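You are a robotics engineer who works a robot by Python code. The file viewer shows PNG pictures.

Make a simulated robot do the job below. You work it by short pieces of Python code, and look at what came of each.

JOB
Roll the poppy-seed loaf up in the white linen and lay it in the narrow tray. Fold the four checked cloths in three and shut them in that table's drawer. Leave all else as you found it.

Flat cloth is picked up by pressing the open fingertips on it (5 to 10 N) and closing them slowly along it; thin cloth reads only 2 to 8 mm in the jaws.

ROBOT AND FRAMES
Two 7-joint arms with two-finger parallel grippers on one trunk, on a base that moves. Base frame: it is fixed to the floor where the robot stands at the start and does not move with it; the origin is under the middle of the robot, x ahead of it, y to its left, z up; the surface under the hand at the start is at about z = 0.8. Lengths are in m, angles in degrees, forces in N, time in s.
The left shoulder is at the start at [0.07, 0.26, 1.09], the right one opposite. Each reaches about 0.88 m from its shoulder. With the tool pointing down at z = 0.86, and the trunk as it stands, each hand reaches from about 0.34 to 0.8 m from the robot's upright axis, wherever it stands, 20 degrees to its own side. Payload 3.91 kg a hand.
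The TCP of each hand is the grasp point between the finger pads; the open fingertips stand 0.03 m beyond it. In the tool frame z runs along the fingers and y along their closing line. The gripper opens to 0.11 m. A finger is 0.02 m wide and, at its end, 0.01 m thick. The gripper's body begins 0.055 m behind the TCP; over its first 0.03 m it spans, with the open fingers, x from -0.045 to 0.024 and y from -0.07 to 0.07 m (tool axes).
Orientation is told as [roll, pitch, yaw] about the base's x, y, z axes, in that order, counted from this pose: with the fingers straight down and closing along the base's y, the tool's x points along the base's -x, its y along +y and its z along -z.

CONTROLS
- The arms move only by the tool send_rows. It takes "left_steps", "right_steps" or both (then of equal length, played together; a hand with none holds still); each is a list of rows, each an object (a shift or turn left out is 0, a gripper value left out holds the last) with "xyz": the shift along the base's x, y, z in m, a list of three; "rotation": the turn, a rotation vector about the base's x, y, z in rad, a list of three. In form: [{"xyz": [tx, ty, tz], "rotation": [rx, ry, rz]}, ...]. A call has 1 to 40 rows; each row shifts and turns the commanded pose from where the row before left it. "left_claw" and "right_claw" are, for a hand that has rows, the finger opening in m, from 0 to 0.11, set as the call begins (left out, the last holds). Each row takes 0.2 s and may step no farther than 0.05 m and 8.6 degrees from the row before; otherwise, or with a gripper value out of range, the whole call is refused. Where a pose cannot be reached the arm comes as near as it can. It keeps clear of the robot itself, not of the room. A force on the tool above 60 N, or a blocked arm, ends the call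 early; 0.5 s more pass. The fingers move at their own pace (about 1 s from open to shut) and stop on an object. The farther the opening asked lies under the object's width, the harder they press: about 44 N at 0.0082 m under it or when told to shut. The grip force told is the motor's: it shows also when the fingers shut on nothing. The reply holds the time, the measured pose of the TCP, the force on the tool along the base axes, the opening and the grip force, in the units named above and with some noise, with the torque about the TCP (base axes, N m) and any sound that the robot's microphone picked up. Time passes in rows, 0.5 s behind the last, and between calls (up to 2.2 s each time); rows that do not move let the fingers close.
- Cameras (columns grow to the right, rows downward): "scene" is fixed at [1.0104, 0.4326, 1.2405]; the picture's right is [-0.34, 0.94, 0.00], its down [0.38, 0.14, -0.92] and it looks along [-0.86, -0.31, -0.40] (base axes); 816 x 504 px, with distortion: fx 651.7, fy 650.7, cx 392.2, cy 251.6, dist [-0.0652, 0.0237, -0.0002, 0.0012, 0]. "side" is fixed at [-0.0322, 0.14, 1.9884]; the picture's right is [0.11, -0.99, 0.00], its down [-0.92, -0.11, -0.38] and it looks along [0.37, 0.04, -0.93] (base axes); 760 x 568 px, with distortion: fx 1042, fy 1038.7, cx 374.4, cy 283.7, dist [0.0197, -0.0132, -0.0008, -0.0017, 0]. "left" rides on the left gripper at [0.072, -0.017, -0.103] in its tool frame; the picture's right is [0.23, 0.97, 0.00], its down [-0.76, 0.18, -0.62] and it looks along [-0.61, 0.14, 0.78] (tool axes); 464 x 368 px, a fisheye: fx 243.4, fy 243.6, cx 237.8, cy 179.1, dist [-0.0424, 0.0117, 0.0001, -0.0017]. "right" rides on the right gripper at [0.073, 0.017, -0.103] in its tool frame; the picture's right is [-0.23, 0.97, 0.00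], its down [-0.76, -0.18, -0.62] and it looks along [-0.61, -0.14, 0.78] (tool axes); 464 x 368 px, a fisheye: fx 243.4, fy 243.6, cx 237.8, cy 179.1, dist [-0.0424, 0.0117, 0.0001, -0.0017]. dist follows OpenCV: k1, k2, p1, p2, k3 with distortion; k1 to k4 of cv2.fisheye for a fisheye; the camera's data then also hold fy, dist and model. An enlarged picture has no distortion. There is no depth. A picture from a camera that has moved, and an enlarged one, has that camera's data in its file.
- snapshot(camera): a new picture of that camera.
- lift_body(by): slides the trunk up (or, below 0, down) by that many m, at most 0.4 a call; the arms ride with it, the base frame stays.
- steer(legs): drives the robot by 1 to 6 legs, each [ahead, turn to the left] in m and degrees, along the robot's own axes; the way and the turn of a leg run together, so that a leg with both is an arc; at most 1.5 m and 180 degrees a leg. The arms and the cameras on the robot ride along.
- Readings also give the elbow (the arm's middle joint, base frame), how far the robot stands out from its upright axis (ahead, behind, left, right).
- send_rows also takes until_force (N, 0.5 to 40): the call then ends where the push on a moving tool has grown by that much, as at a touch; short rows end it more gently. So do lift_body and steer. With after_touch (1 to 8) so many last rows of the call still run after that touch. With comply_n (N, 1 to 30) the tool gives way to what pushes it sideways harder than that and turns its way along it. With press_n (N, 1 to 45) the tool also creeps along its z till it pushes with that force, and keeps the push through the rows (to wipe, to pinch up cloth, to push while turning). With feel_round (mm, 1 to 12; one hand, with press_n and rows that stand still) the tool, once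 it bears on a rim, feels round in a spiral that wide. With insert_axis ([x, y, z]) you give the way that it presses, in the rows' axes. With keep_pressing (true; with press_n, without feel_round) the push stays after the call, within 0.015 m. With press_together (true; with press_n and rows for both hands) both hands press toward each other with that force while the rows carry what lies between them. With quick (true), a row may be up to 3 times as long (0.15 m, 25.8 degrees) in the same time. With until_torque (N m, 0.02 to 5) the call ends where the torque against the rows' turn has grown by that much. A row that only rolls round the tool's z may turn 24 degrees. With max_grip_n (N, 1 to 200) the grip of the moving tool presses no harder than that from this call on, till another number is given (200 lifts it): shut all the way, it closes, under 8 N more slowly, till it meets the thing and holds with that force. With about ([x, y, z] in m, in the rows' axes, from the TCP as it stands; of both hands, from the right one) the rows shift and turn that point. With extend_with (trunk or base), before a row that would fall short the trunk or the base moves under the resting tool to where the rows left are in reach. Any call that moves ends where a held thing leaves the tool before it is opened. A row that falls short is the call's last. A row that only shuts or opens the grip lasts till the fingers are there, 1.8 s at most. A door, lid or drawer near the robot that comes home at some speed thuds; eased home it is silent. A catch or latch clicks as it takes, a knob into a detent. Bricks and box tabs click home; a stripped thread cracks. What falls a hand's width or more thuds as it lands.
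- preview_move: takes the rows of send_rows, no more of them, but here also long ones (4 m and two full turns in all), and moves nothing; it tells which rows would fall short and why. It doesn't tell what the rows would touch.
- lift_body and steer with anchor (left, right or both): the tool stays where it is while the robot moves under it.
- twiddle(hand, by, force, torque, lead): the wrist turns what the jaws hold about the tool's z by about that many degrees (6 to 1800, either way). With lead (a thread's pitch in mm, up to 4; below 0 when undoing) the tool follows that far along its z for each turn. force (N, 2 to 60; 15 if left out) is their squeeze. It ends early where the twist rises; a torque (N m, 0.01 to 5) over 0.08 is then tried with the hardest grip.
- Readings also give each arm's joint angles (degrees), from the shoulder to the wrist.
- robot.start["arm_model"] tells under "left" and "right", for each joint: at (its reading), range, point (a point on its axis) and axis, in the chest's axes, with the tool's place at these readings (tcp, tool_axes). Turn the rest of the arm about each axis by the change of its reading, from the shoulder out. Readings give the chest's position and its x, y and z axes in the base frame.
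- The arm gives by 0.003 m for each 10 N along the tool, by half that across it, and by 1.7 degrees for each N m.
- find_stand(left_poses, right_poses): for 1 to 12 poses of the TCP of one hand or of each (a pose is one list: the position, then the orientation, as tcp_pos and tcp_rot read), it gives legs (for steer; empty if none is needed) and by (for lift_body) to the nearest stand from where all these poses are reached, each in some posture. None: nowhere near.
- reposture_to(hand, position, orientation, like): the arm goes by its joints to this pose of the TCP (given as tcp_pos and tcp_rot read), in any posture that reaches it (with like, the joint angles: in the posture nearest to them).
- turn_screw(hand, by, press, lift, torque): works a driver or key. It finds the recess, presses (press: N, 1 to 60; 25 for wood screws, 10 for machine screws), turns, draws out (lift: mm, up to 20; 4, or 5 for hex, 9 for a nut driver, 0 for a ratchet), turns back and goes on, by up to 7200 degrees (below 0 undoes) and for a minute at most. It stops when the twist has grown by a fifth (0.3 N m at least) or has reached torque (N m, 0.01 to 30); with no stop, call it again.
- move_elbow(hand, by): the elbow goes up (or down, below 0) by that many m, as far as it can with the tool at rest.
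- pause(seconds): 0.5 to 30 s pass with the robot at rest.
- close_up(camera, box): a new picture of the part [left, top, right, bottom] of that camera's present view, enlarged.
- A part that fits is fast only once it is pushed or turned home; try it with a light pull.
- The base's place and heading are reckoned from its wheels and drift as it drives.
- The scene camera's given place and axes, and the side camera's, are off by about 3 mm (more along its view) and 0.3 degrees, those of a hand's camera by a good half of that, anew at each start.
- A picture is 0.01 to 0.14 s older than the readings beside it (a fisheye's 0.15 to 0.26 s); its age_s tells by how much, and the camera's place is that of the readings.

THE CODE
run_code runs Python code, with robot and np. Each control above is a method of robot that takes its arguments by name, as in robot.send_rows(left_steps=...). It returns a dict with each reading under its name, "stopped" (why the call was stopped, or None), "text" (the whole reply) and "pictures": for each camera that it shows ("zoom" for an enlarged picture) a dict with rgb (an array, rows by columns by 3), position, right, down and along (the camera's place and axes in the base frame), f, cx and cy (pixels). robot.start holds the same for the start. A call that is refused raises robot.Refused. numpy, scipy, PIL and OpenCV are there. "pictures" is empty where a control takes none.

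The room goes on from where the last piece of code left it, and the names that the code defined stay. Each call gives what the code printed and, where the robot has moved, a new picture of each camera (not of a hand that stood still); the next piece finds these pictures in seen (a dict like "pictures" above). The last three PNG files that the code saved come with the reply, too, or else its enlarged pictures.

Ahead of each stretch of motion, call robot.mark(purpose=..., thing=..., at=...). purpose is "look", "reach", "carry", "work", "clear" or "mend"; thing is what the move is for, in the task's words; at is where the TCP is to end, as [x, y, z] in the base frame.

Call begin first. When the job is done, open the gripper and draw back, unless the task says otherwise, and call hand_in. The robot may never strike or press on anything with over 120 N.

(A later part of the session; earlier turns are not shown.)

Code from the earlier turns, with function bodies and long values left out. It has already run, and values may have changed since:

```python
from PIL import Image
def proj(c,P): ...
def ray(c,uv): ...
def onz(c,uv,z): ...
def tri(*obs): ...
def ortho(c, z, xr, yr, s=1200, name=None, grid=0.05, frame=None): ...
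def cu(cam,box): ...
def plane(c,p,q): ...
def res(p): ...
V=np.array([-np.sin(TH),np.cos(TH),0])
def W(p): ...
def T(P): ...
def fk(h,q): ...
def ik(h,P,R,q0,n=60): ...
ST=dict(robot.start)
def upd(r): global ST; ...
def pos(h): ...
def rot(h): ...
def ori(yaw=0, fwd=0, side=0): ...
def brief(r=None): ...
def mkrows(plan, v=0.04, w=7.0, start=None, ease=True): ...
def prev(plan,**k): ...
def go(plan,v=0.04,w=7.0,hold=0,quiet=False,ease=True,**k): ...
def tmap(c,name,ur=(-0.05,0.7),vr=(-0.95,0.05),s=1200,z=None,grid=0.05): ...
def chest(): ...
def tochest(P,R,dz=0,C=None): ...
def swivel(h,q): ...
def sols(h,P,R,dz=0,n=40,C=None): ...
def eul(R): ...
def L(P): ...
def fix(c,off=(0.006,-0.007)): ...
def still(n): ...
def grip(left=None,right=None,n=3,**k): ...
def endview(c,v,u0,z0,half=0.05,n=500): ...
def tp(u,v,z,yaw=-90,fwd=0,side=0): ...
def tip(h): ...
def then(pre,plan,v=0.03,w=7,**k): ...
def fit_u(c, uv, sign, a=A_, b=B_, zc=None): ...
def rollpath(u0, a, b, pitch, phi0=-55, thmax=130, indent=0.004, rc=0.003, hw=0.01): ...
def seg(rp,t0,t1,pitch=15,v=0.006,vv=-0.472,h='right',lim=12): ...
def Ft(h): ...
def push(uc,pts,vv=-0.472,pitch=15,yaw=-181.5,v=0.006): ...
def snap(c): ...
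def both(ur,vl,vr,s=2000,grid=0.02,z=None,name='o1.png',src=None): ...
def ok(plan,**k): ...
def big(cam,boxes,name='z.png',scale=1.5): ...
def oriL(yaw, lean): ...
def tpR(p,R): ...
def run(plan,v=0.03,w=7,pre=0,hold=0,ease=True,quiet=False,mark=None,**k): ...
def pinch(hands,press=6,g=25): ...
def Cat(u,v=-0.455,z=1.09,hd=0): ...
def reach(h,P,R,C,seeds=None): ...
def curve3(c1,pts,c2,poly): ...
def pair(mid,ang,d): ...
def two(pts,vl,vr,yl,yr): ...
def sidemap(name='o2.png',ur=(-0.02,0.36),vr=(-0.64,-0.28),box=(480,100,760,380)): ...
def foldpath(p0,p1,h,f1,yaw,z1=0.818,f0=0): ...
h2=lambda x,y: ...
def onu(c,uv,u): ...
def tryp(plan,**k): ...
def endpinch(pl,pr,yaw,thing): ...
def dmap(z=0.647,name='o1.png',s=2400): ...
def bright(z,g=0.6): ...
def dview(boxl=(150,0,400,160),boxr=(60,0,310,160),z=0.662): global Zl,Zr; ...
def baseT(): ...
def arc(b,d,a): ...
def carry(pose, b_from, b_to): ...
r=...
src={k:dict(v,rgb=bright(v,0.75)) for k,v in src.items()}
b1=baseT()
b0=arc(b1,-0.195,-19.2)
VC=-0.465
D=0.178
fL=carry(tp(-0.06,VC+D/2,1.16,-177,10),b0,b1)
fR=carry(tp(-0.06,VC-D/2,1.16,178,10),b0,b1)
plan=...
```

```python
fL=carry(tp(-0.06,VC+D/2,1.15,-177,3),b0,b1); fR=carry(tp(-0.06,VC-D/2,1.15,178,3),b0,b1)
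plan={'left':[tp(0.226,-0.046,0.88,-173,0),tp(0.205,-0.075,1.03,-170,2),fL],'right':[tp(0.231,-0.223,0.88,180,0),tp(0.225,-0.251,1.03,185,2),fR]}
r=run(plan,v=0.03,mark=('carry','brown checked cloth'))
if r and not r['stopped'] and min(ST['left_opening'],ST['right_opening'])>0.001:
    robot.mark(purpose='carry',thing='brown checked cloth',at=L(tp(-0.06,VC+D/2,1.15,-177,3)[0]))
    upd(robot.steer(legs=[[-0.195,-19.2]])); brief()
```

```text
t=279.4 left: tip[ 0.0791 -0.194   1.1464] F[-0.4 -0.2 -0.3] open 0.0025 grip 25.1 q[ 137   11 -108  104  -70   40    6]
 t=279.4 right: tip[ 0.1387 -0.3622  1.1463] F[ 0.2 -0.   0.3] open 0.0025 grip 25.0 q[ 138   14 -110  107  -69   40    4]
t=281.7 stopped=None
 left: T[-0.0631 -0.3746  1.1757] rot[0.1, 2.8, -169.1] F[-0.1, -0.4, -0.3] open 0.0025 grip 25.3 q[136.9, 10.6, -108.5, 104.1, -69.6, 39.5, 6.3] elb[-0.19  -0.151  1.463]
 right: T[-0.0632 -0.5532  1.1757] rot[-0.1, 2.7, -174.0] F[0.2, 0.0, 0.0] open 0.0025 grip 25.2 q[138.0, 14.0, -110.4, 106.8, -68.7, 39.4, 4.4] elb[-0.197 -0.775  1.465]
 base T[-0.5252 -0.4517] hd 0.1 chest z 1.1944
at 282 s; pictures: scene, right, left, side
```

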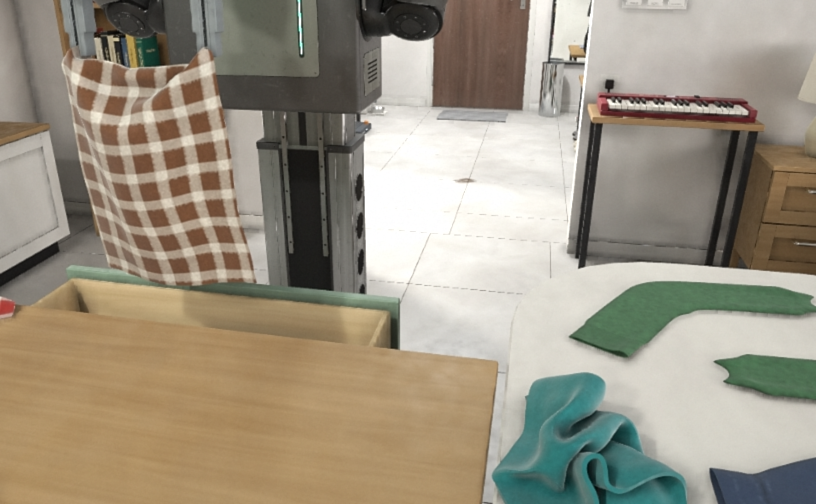

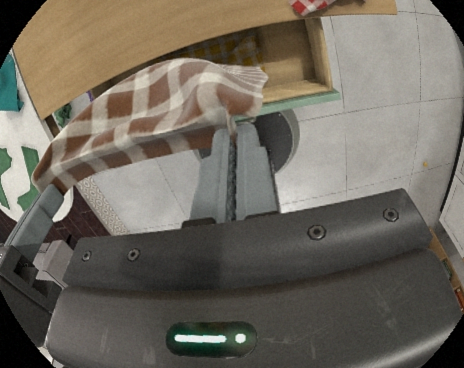

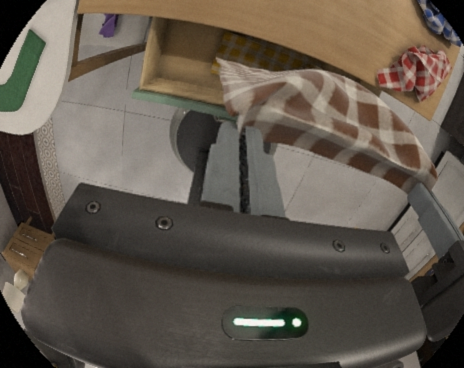

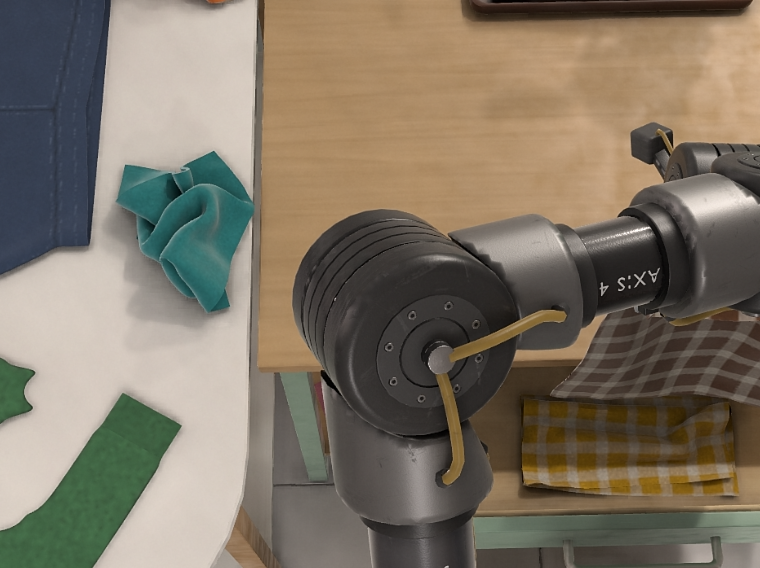

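```python
Za=cu('scene',(40,180,300,330)); Zb=cu('side',(520,300,760,480))
Image.fromarray(Za['rgb']).save('a.png'); Image.fromarray(bright(Zb,0.8)).save('b.png')
Zl=cu('left',(190,20,330,140)); Zr=cu('right',(160,20,300,140)); Image.fromarray(np.hstack([bright(Zl,0.8),bright(Zr,0.8)])).save('c.png')
```

```text
at 285 s; pictures: a.png, b.png, c.png
```

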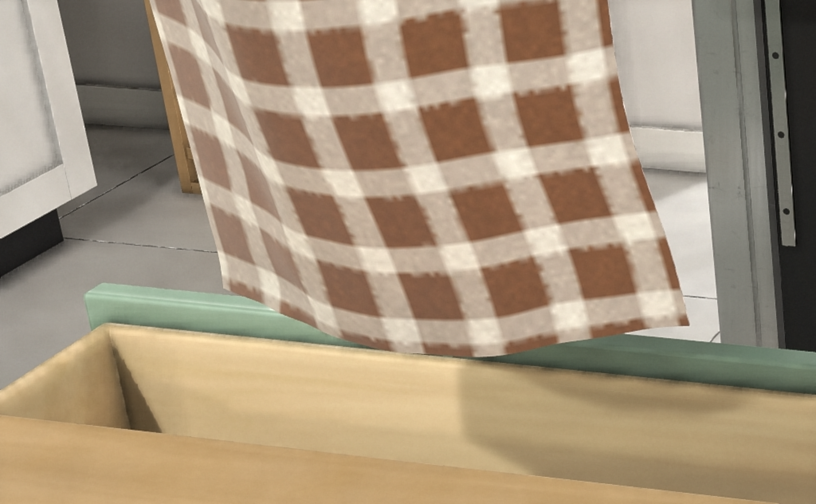

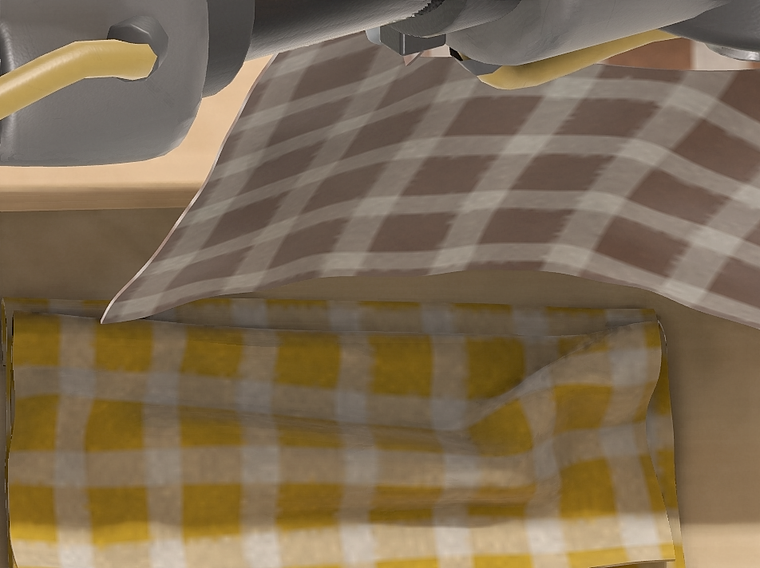

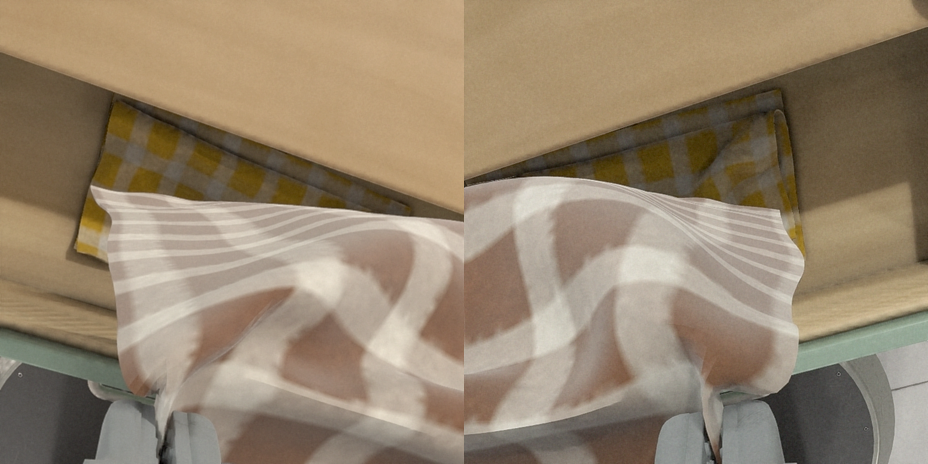

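```python
def TT(*obs):
    P,e=tri(*obs); return T(P).round(4),e
print('L',TT((Za,(689,326)),(Zb,(101,322))),TT((Za,(689,326)),(Zl,(90,185))))
print('R',TT((Za,(223,289)),(Zr,(779-464,210))))
for a,b in [((660,328),(140,318)),((570,335),(250,294)),((487,357),(345,277)),((410,352),(450,274)),((328,333),(560,271)),((265,305),(680,303))]:
    print(TT((Za,a),(Zb,b)))
print(tip('left'),tip('right'))
```

```text
L (array([-0.0696, -0.338 ,  0.8417]), [0.0004, 0.0004]) (array([-0.0513, -0.3335,  0.85  ]), [0.0041, 0.0041])
R (array([-0.07  , -0.5807,  0.8355]), [0.0038, 0.0038])
(array([-0.0682, -0.3521,  0.84  ]), [0.0009, 0.0009])
(array([-0.0596, -0.3931,  0.8366]), [0.0013, 0.0013])
(array([-0.051 , -0.4313,  0.8256]), [0.0013, 0.0013])
(array([-0.0506, -0.4703,  0.8243]), [0.0014, 0.0014])
(array([-0.0513, -0.5105,  0.8293]), [0.0002, 0.0002])
(array([-0.0655, -0.5514,  0.8331]), [0.0, 0.0])
[-0.0617 -0.3746  1.1457] [-0.0618 -0.5532  1.1457]
at 285 s; pictures: none, as the robot has not moved
```

```python
vl,vr=VC+0.09,VC-0.09
plan=two([(-0.045,1.08,2),(-0.028,1.0,0),(-0.028,0.978,0)],vl,vr,-177,178)
r=run(plan,v=[0.025,0.02,0.01],mark=('work','brown checked cloth'))
if r:
    r=run(two([(-0.06,0.966,0),(-0.10,0.935,0),(-0.14,0.893,0)],vl,vr,-177,178),v=0.016)
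dview(boxl=(150,0,400,160),boxr=(60,0,310,160),z=0.662)
```

```text
t=288.2 left: tip[-0.0294 -0.376   0.9788] F[-0.6 -0.2  0. ] open 0.0025 grip 25.5 q[ 118    8 -116  103  -62   22    7]
 t=288.2 right: tip[-0.0298 -0.5557  0.9781] F[0.  0.  0.3] open 0.0025 grip 25.4 q[ 119   12 -118  106  -62   21    4]
 t=290.8 left: tip[-0.1401 -0.3746  0.8935] F[-0.2 -0.4 -0.2] open 0.0025 grip 25.3 q[ 109    6 -116  125  -60    3   28]
 t=290.8 right: tip[-0.1393 -0.555   0.8931] F[ 0.2 -0.   0.2] open 0.0025 grip 25.8 q[ 110   11 -118  127  -59    2   25]
at 291 s; pictures: scene, right, left, side, z1.png, o1.png
```

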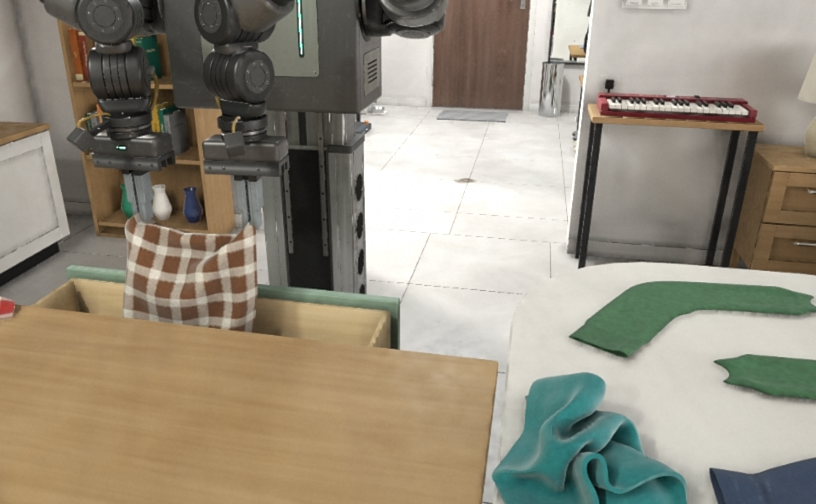

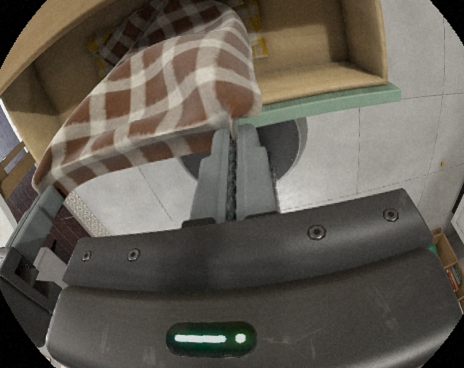

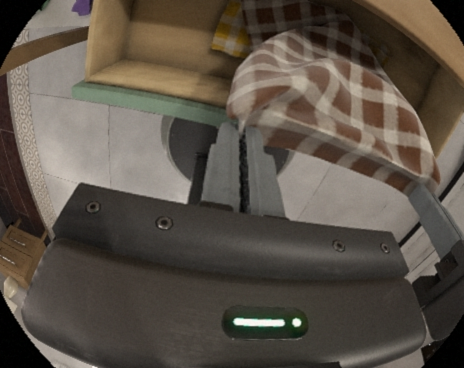

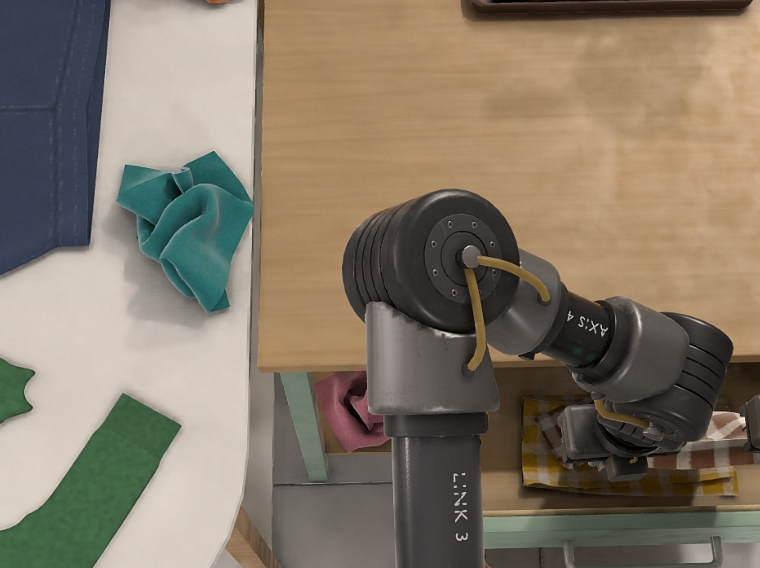

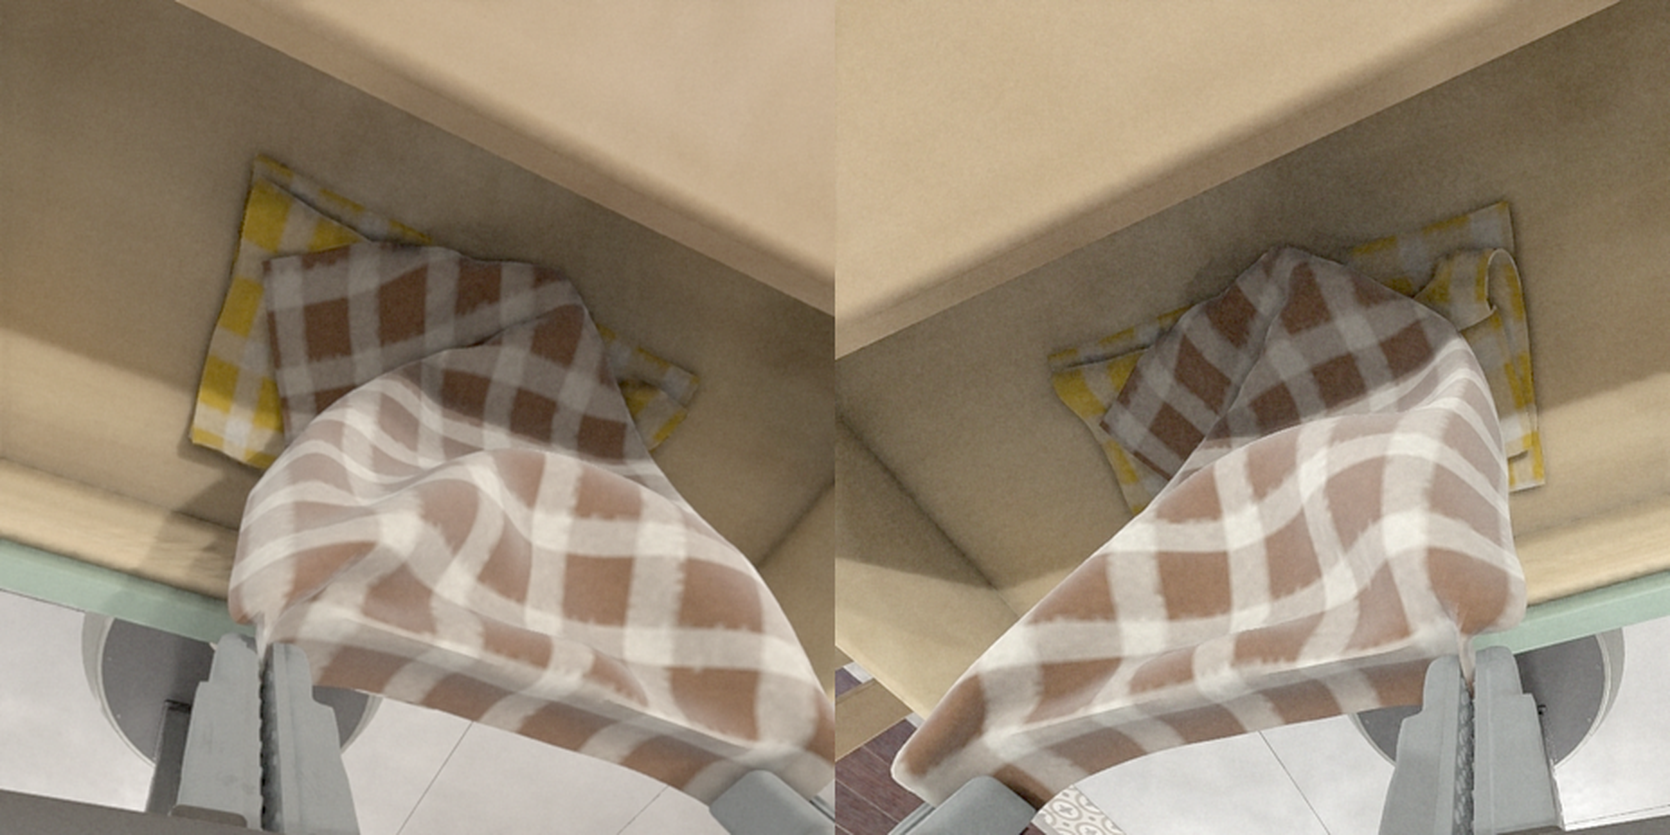

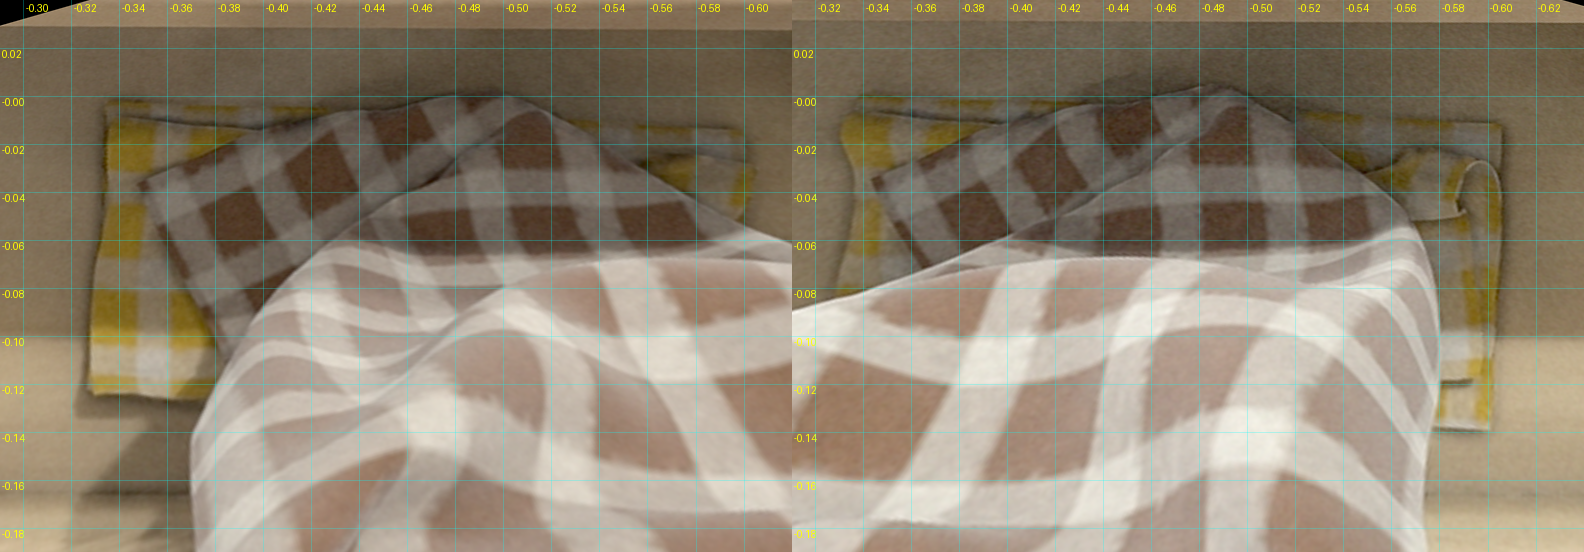

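```python
vl,vr=VC+0.093,VC-0.093
r=run(two([(-0.10,0.975,0),(-0.05,1.02,0),(-0.012,1.005,0)],vl,vr,-177,178),v=0.02,hold=3,mark=('mend','brown checked cloth'))
dview(boxl=(150,0,400,160),boxr=(60,0,310,160),z=0.662)
```

```text
t=294.8 left: tip[-0.012  -0.3723  1.004 ] F[-0.2 -0.6 -0.1] open 0.0025 grip 25.4 q[ 120    8 -117   99  -64   26    3]
 t=294.8 right: tip[-0.0119 -0.5577  1.0054] F[ 0.1 -0.1  0.2] open 0.0025 grip 25.9 q[ 122   11 -119  102  -62   26    0]
at 295 s; pictures: scene, right, left, side, z1.png, o1.png
```

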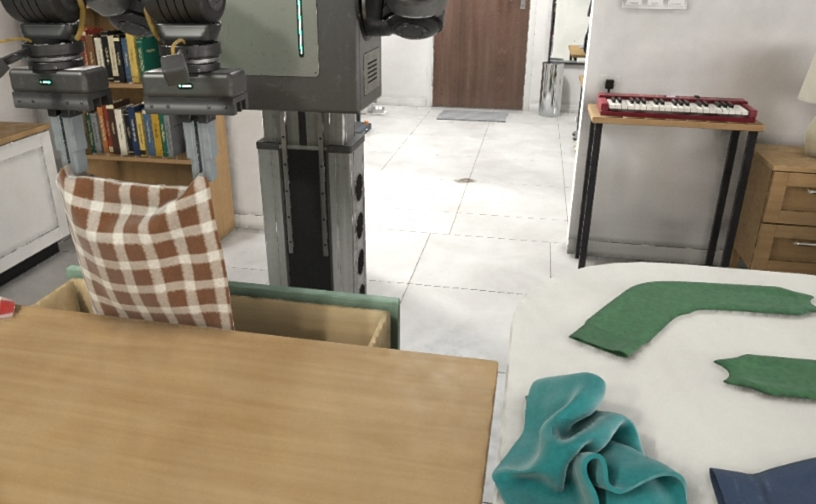

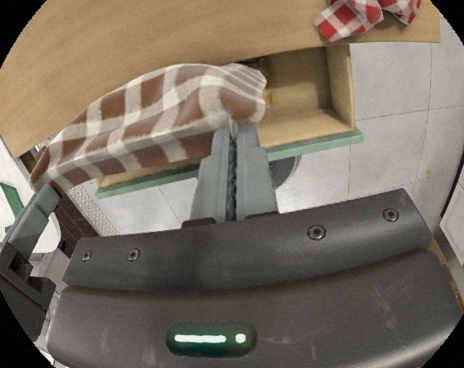

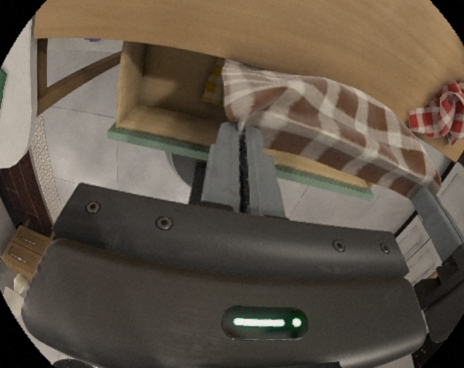

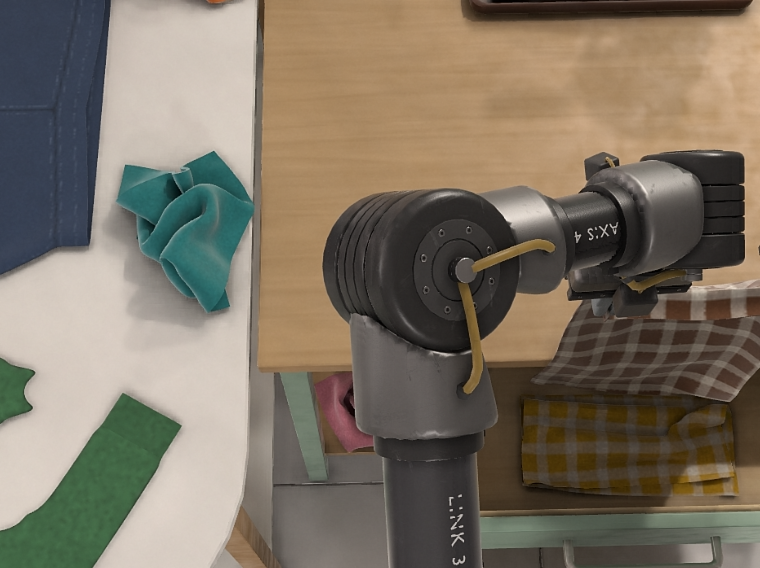

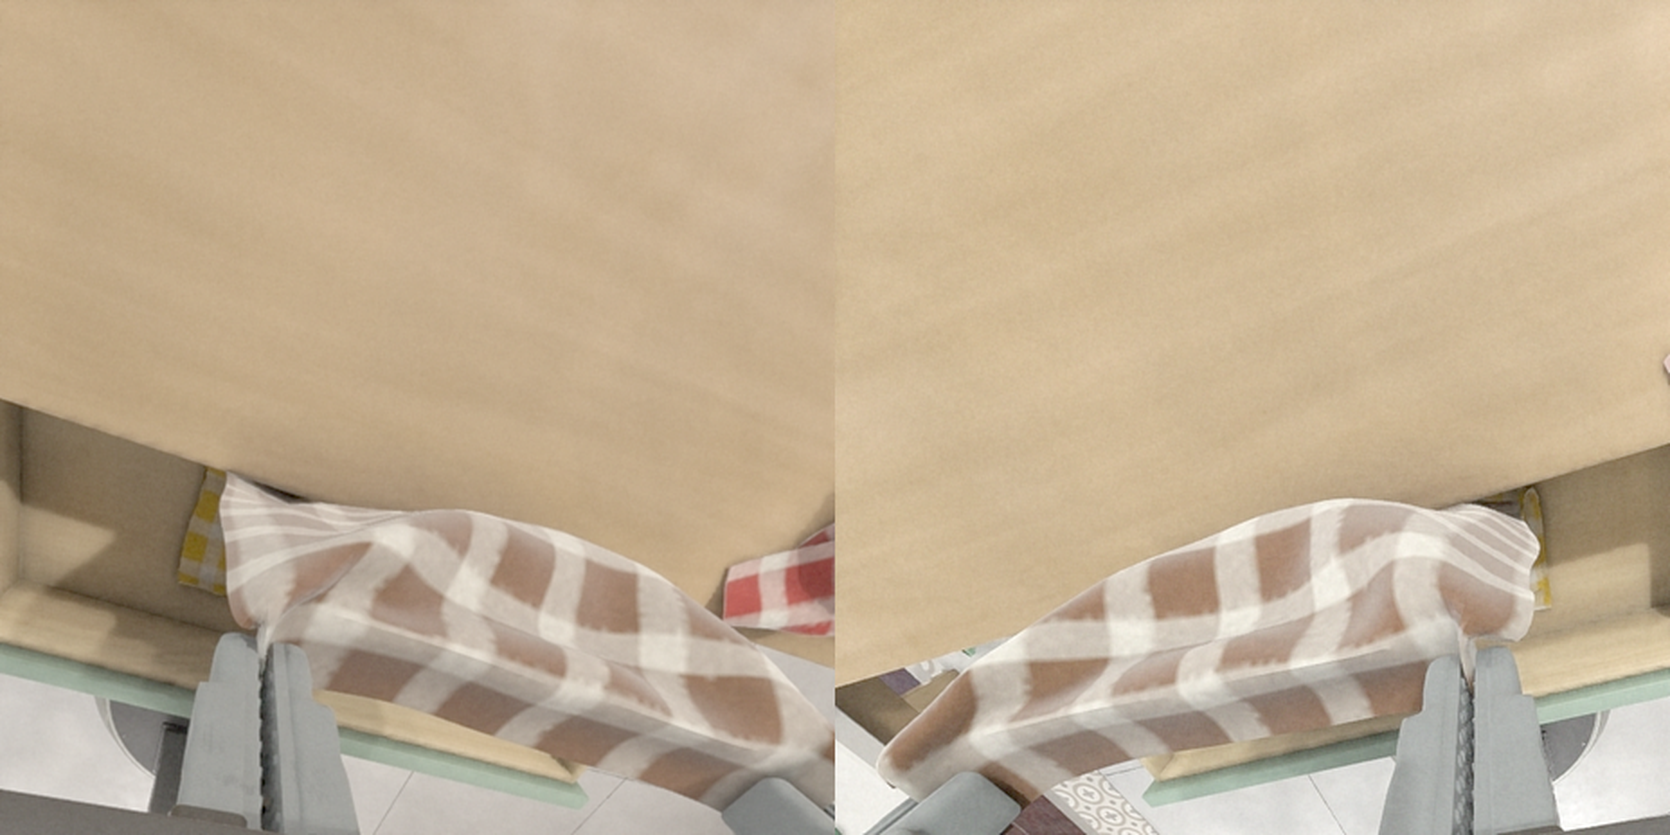

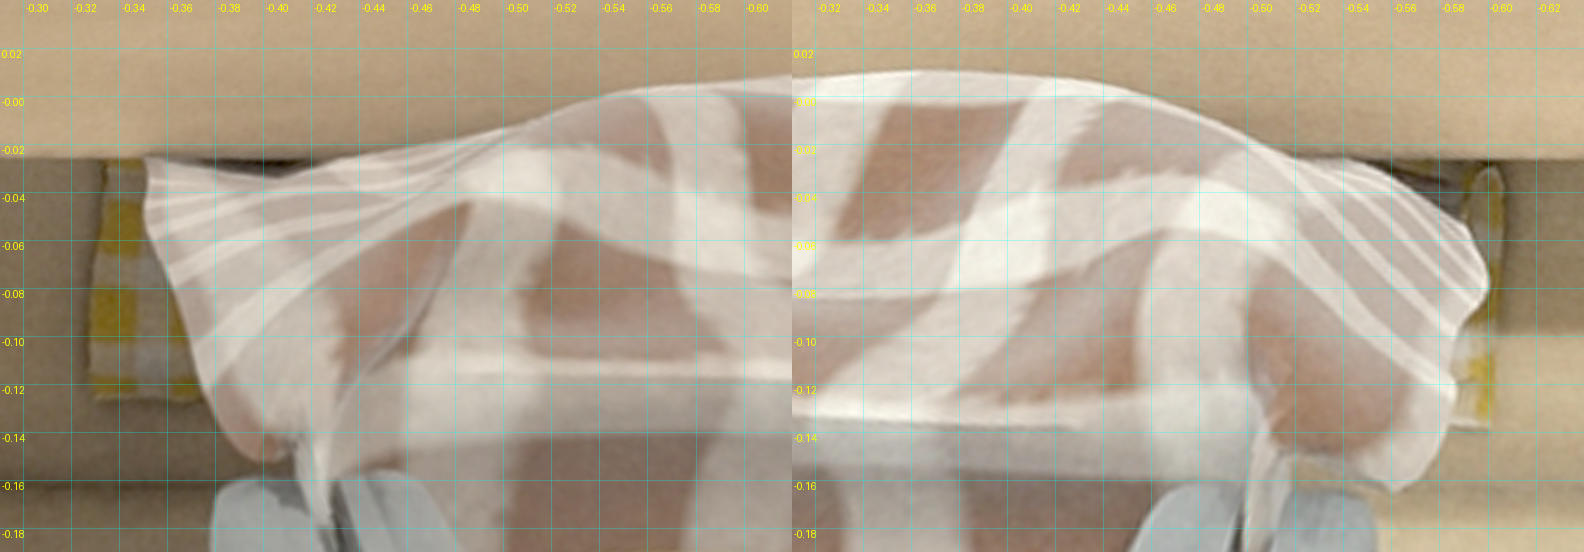

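```python
Zb=cu('side',(510,320,760,510)); Image.fromarray(bright(Zb,0.7)).resize((1520,1136),Image.LANCZOS).save('b.png')
tmap(dict(fix(Zb),rgb=bright(Zb,0.7)),'a.png',(-0.16,0.06),(-0.64,-0.30),3500,z=0.69,grid=0.02)
```

```text
at 296 s; pictures: b.png, a.png
```

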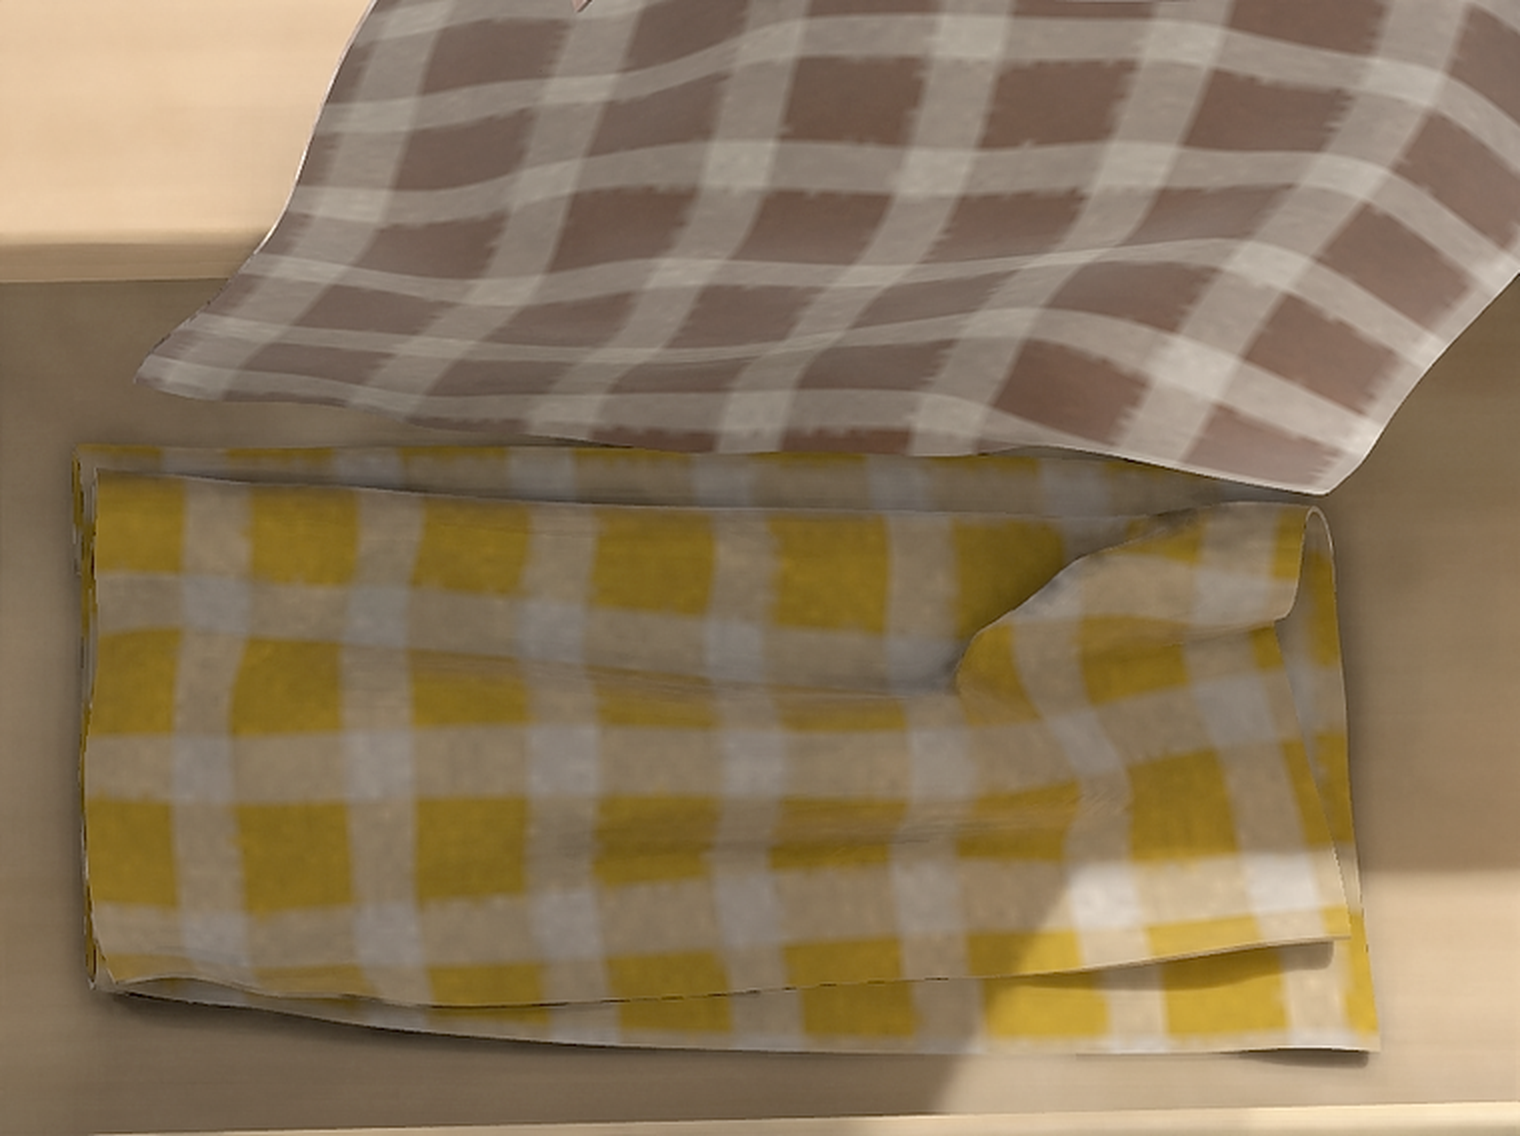

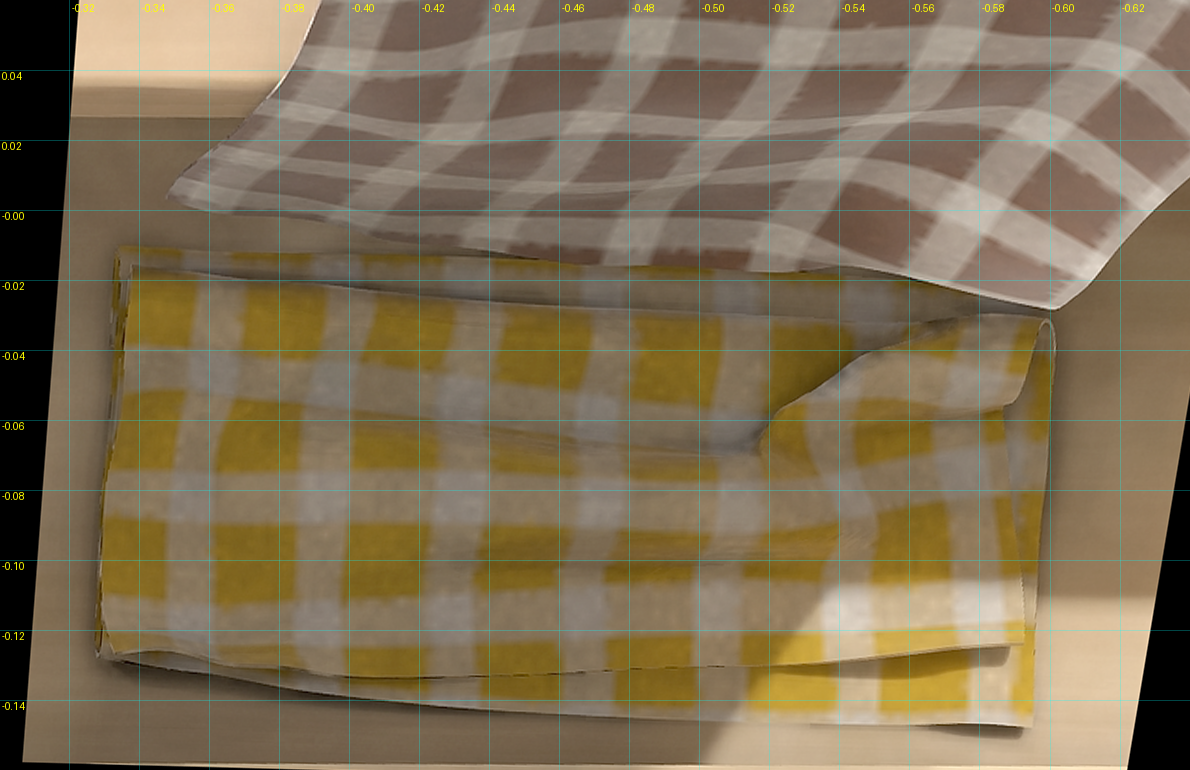

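```python
k=464/835
print(TT((fix(Zb),(68,190.5)),(Zl,(227*k,472*k))))
Zc=cu('scene',(40,150,300,350)); Image.fromarray(Zc['rgb']).resize((1632,1008),Image.LANCZOS).save('a.png')
Z2=cu('right',(220,40,290,110)); Z1=cu('left',(200,40,270,110)); Image.fromarray(np.hstack([bright(Z1),bright(Z2)])).resize((1600,800),Image.LANCZOS).save('b.png')
```

```text
(array([-0.0113, -0.3462,  0.7341]), [0.0055, 0.0055])
at 296 s; pictures: a.png, b.png
```

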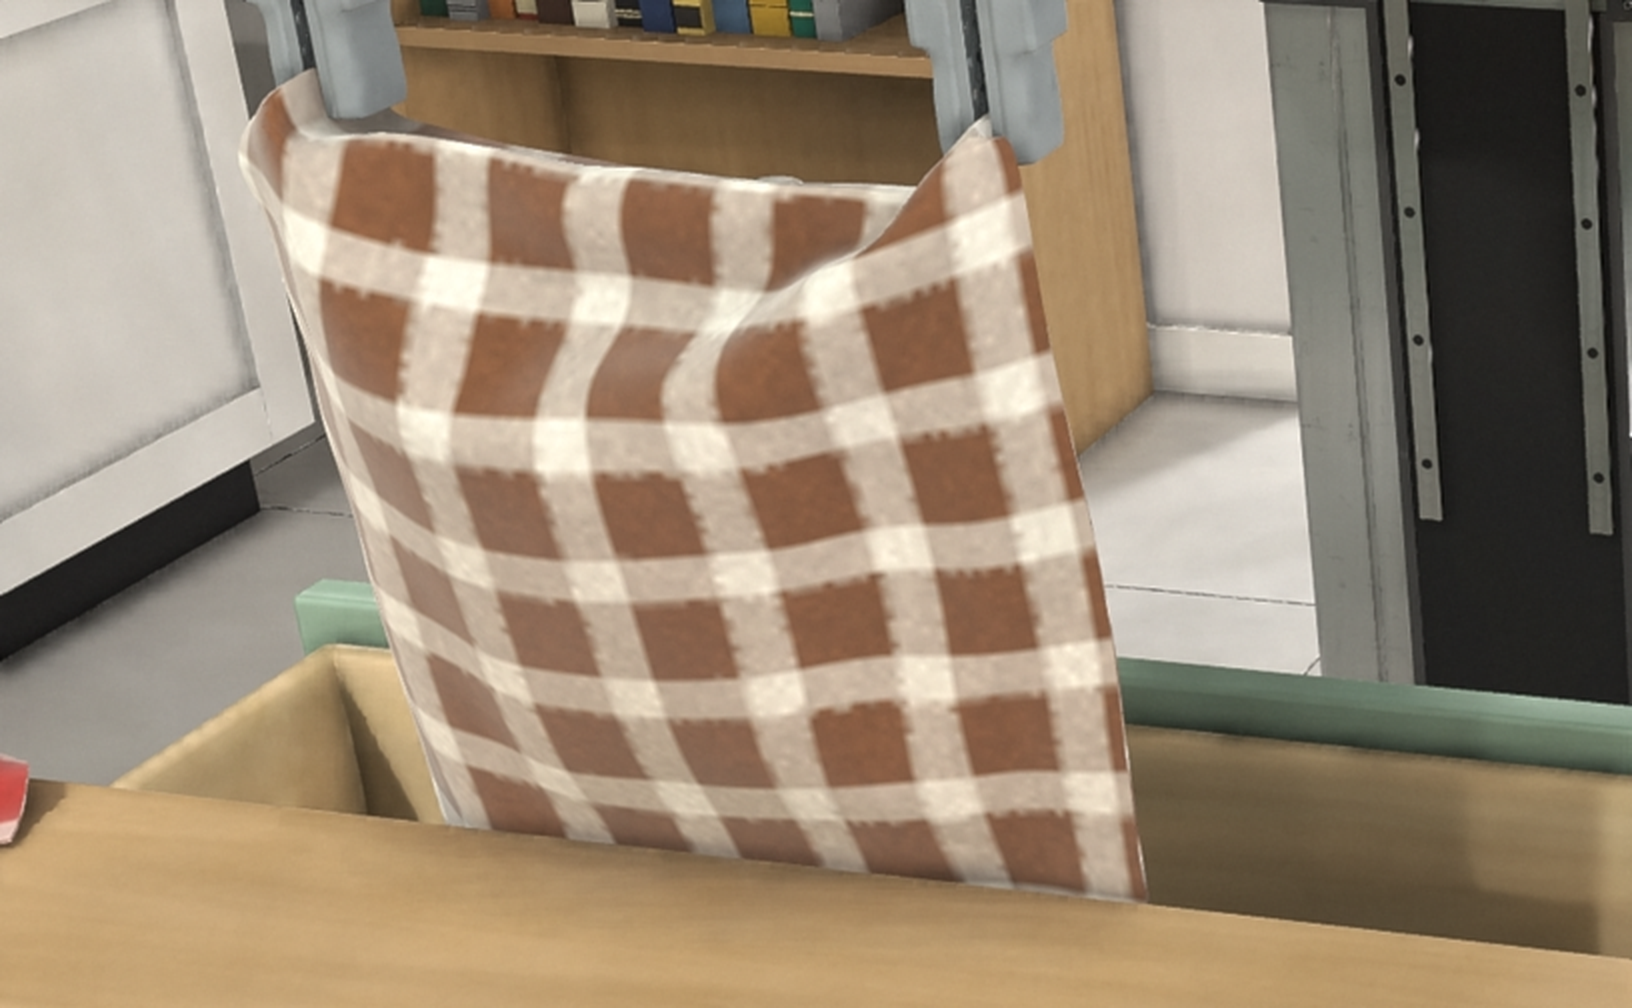

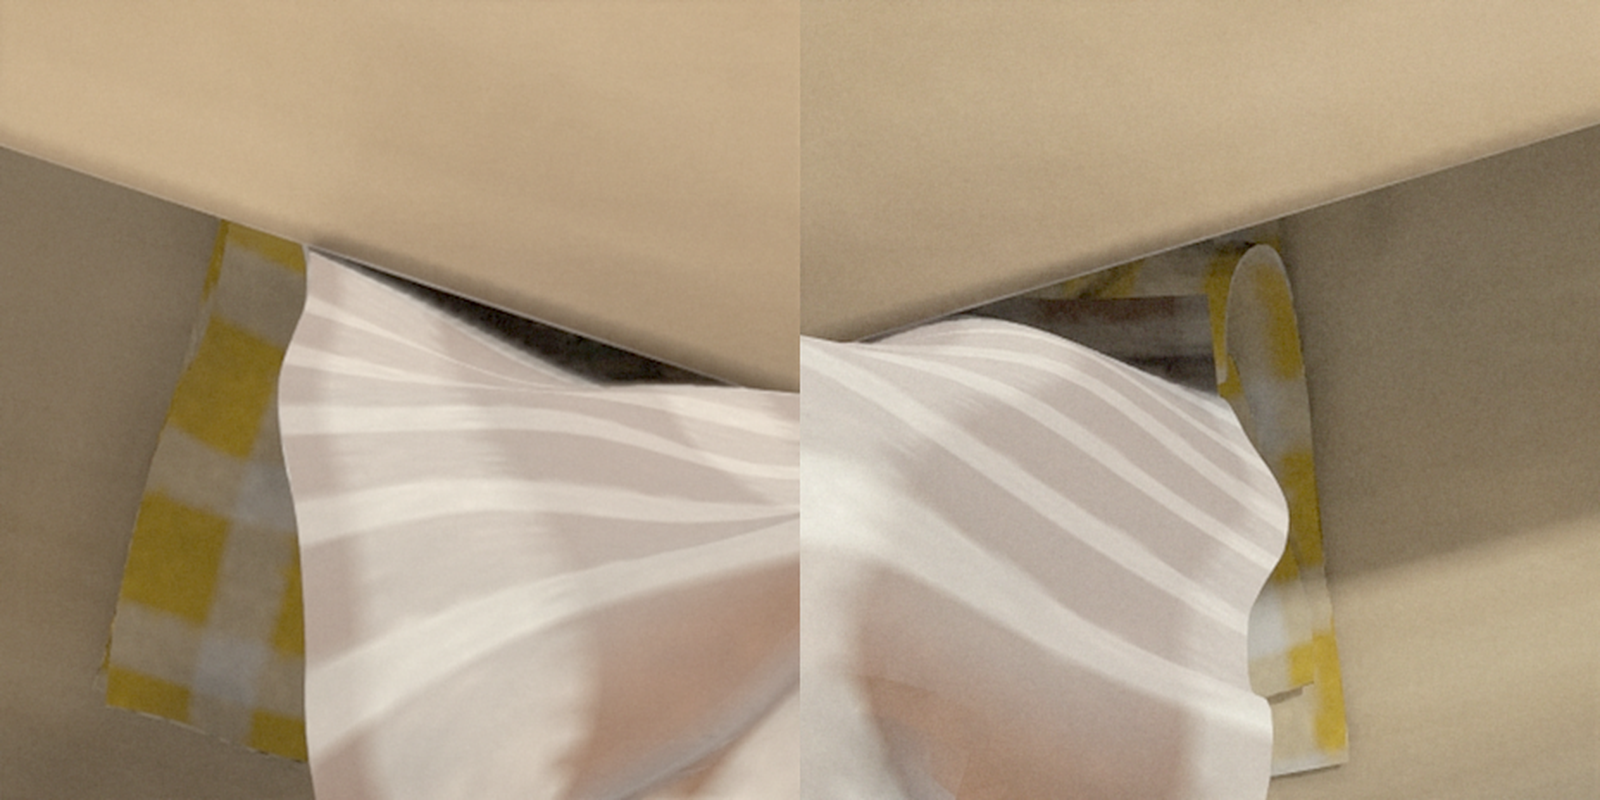

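```python
k=464/800
for nm,a,b in [('corner',(1327,494),(407,295)),('loop far',(1315,507),(455,245)),('loop near',(1290,617),(424,380)),('yellow near-right',(1378,1050),(547,764))]:
    print(nm,TT((fix(Zb),(a[0]/2,a[1]/2)),(Z2,(b[0]*k,b[1]*k))))
```

```text
corner (array([-0.0305, -0.5927,  0.7061]), [0.0047, 0.0047])
loop far (array([-0.0278, -0.6016,  0.6799]), [0.0017, 0.0017])
loop near (array([-0.0509, -0.5922,  0.6774]), [0.0029, 0.0029])
yellow near-right (array([-0.1414, -0.6034,  0.6592]), [0.0022, 0.0022])
at 296 s; pictures: none, as the robot has not moved
```

```python
def two2(pl,pr,yl=-177,yr=178):
    return {'left':[tp(u,vl,z,yl,f) for u,z,f in pl],'right':[tp(u,vr,z,yr,f) for u,z,f in pr]}
r=run(two2([(-0.008,0.976,0)],[(0.003,0.985,0)]),v=0.012,mark=('work','brown checked cloth'))
if r:
    r=run(two2([(-0.06,0.970,0),(-0.11,0.952,0),(-0.142,0.918,0)],[(-0.056,0.978,0),(-0.11,0.957,0),(-0.142,0.920,0)]),v=0.03,ease=False)
dview(boxl=(150,0,400,160),boxr=(60,0,310,160),z=0.662)
```

```text
t=296.9 left: tip[-0.0083 -0.3717  0.9764] F[-0.5 -0.3 -0.4] open 0.0025 grip 25.1 q[ 117    8 -118   98  -63   23    2]
 t=296.9 right: tip[ 0.0031 -0.5586  0.9847] F[0.  0.  0.2] open 0.0025 grip 25.4 q[ 119   11 -120   98  -62   24   -2]
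 t=298.7 left: tip[-0.1417 -0.3722  0.9177] F[-0.6 -0.   0.1] open 0.0025 grip 25.0 q[ 112    8 -114  126  -60    6   29]
 t=298.7 right: tip[-0.1426 -0.5575  0.9202] F[ 0.2 -0.2  0.3] open 0.0025 grip 25.3 q[ 114   11 -117  130  -59    5   27]
at 299 s; pictures: scene, right, left, side, z1.png, o1.png
```

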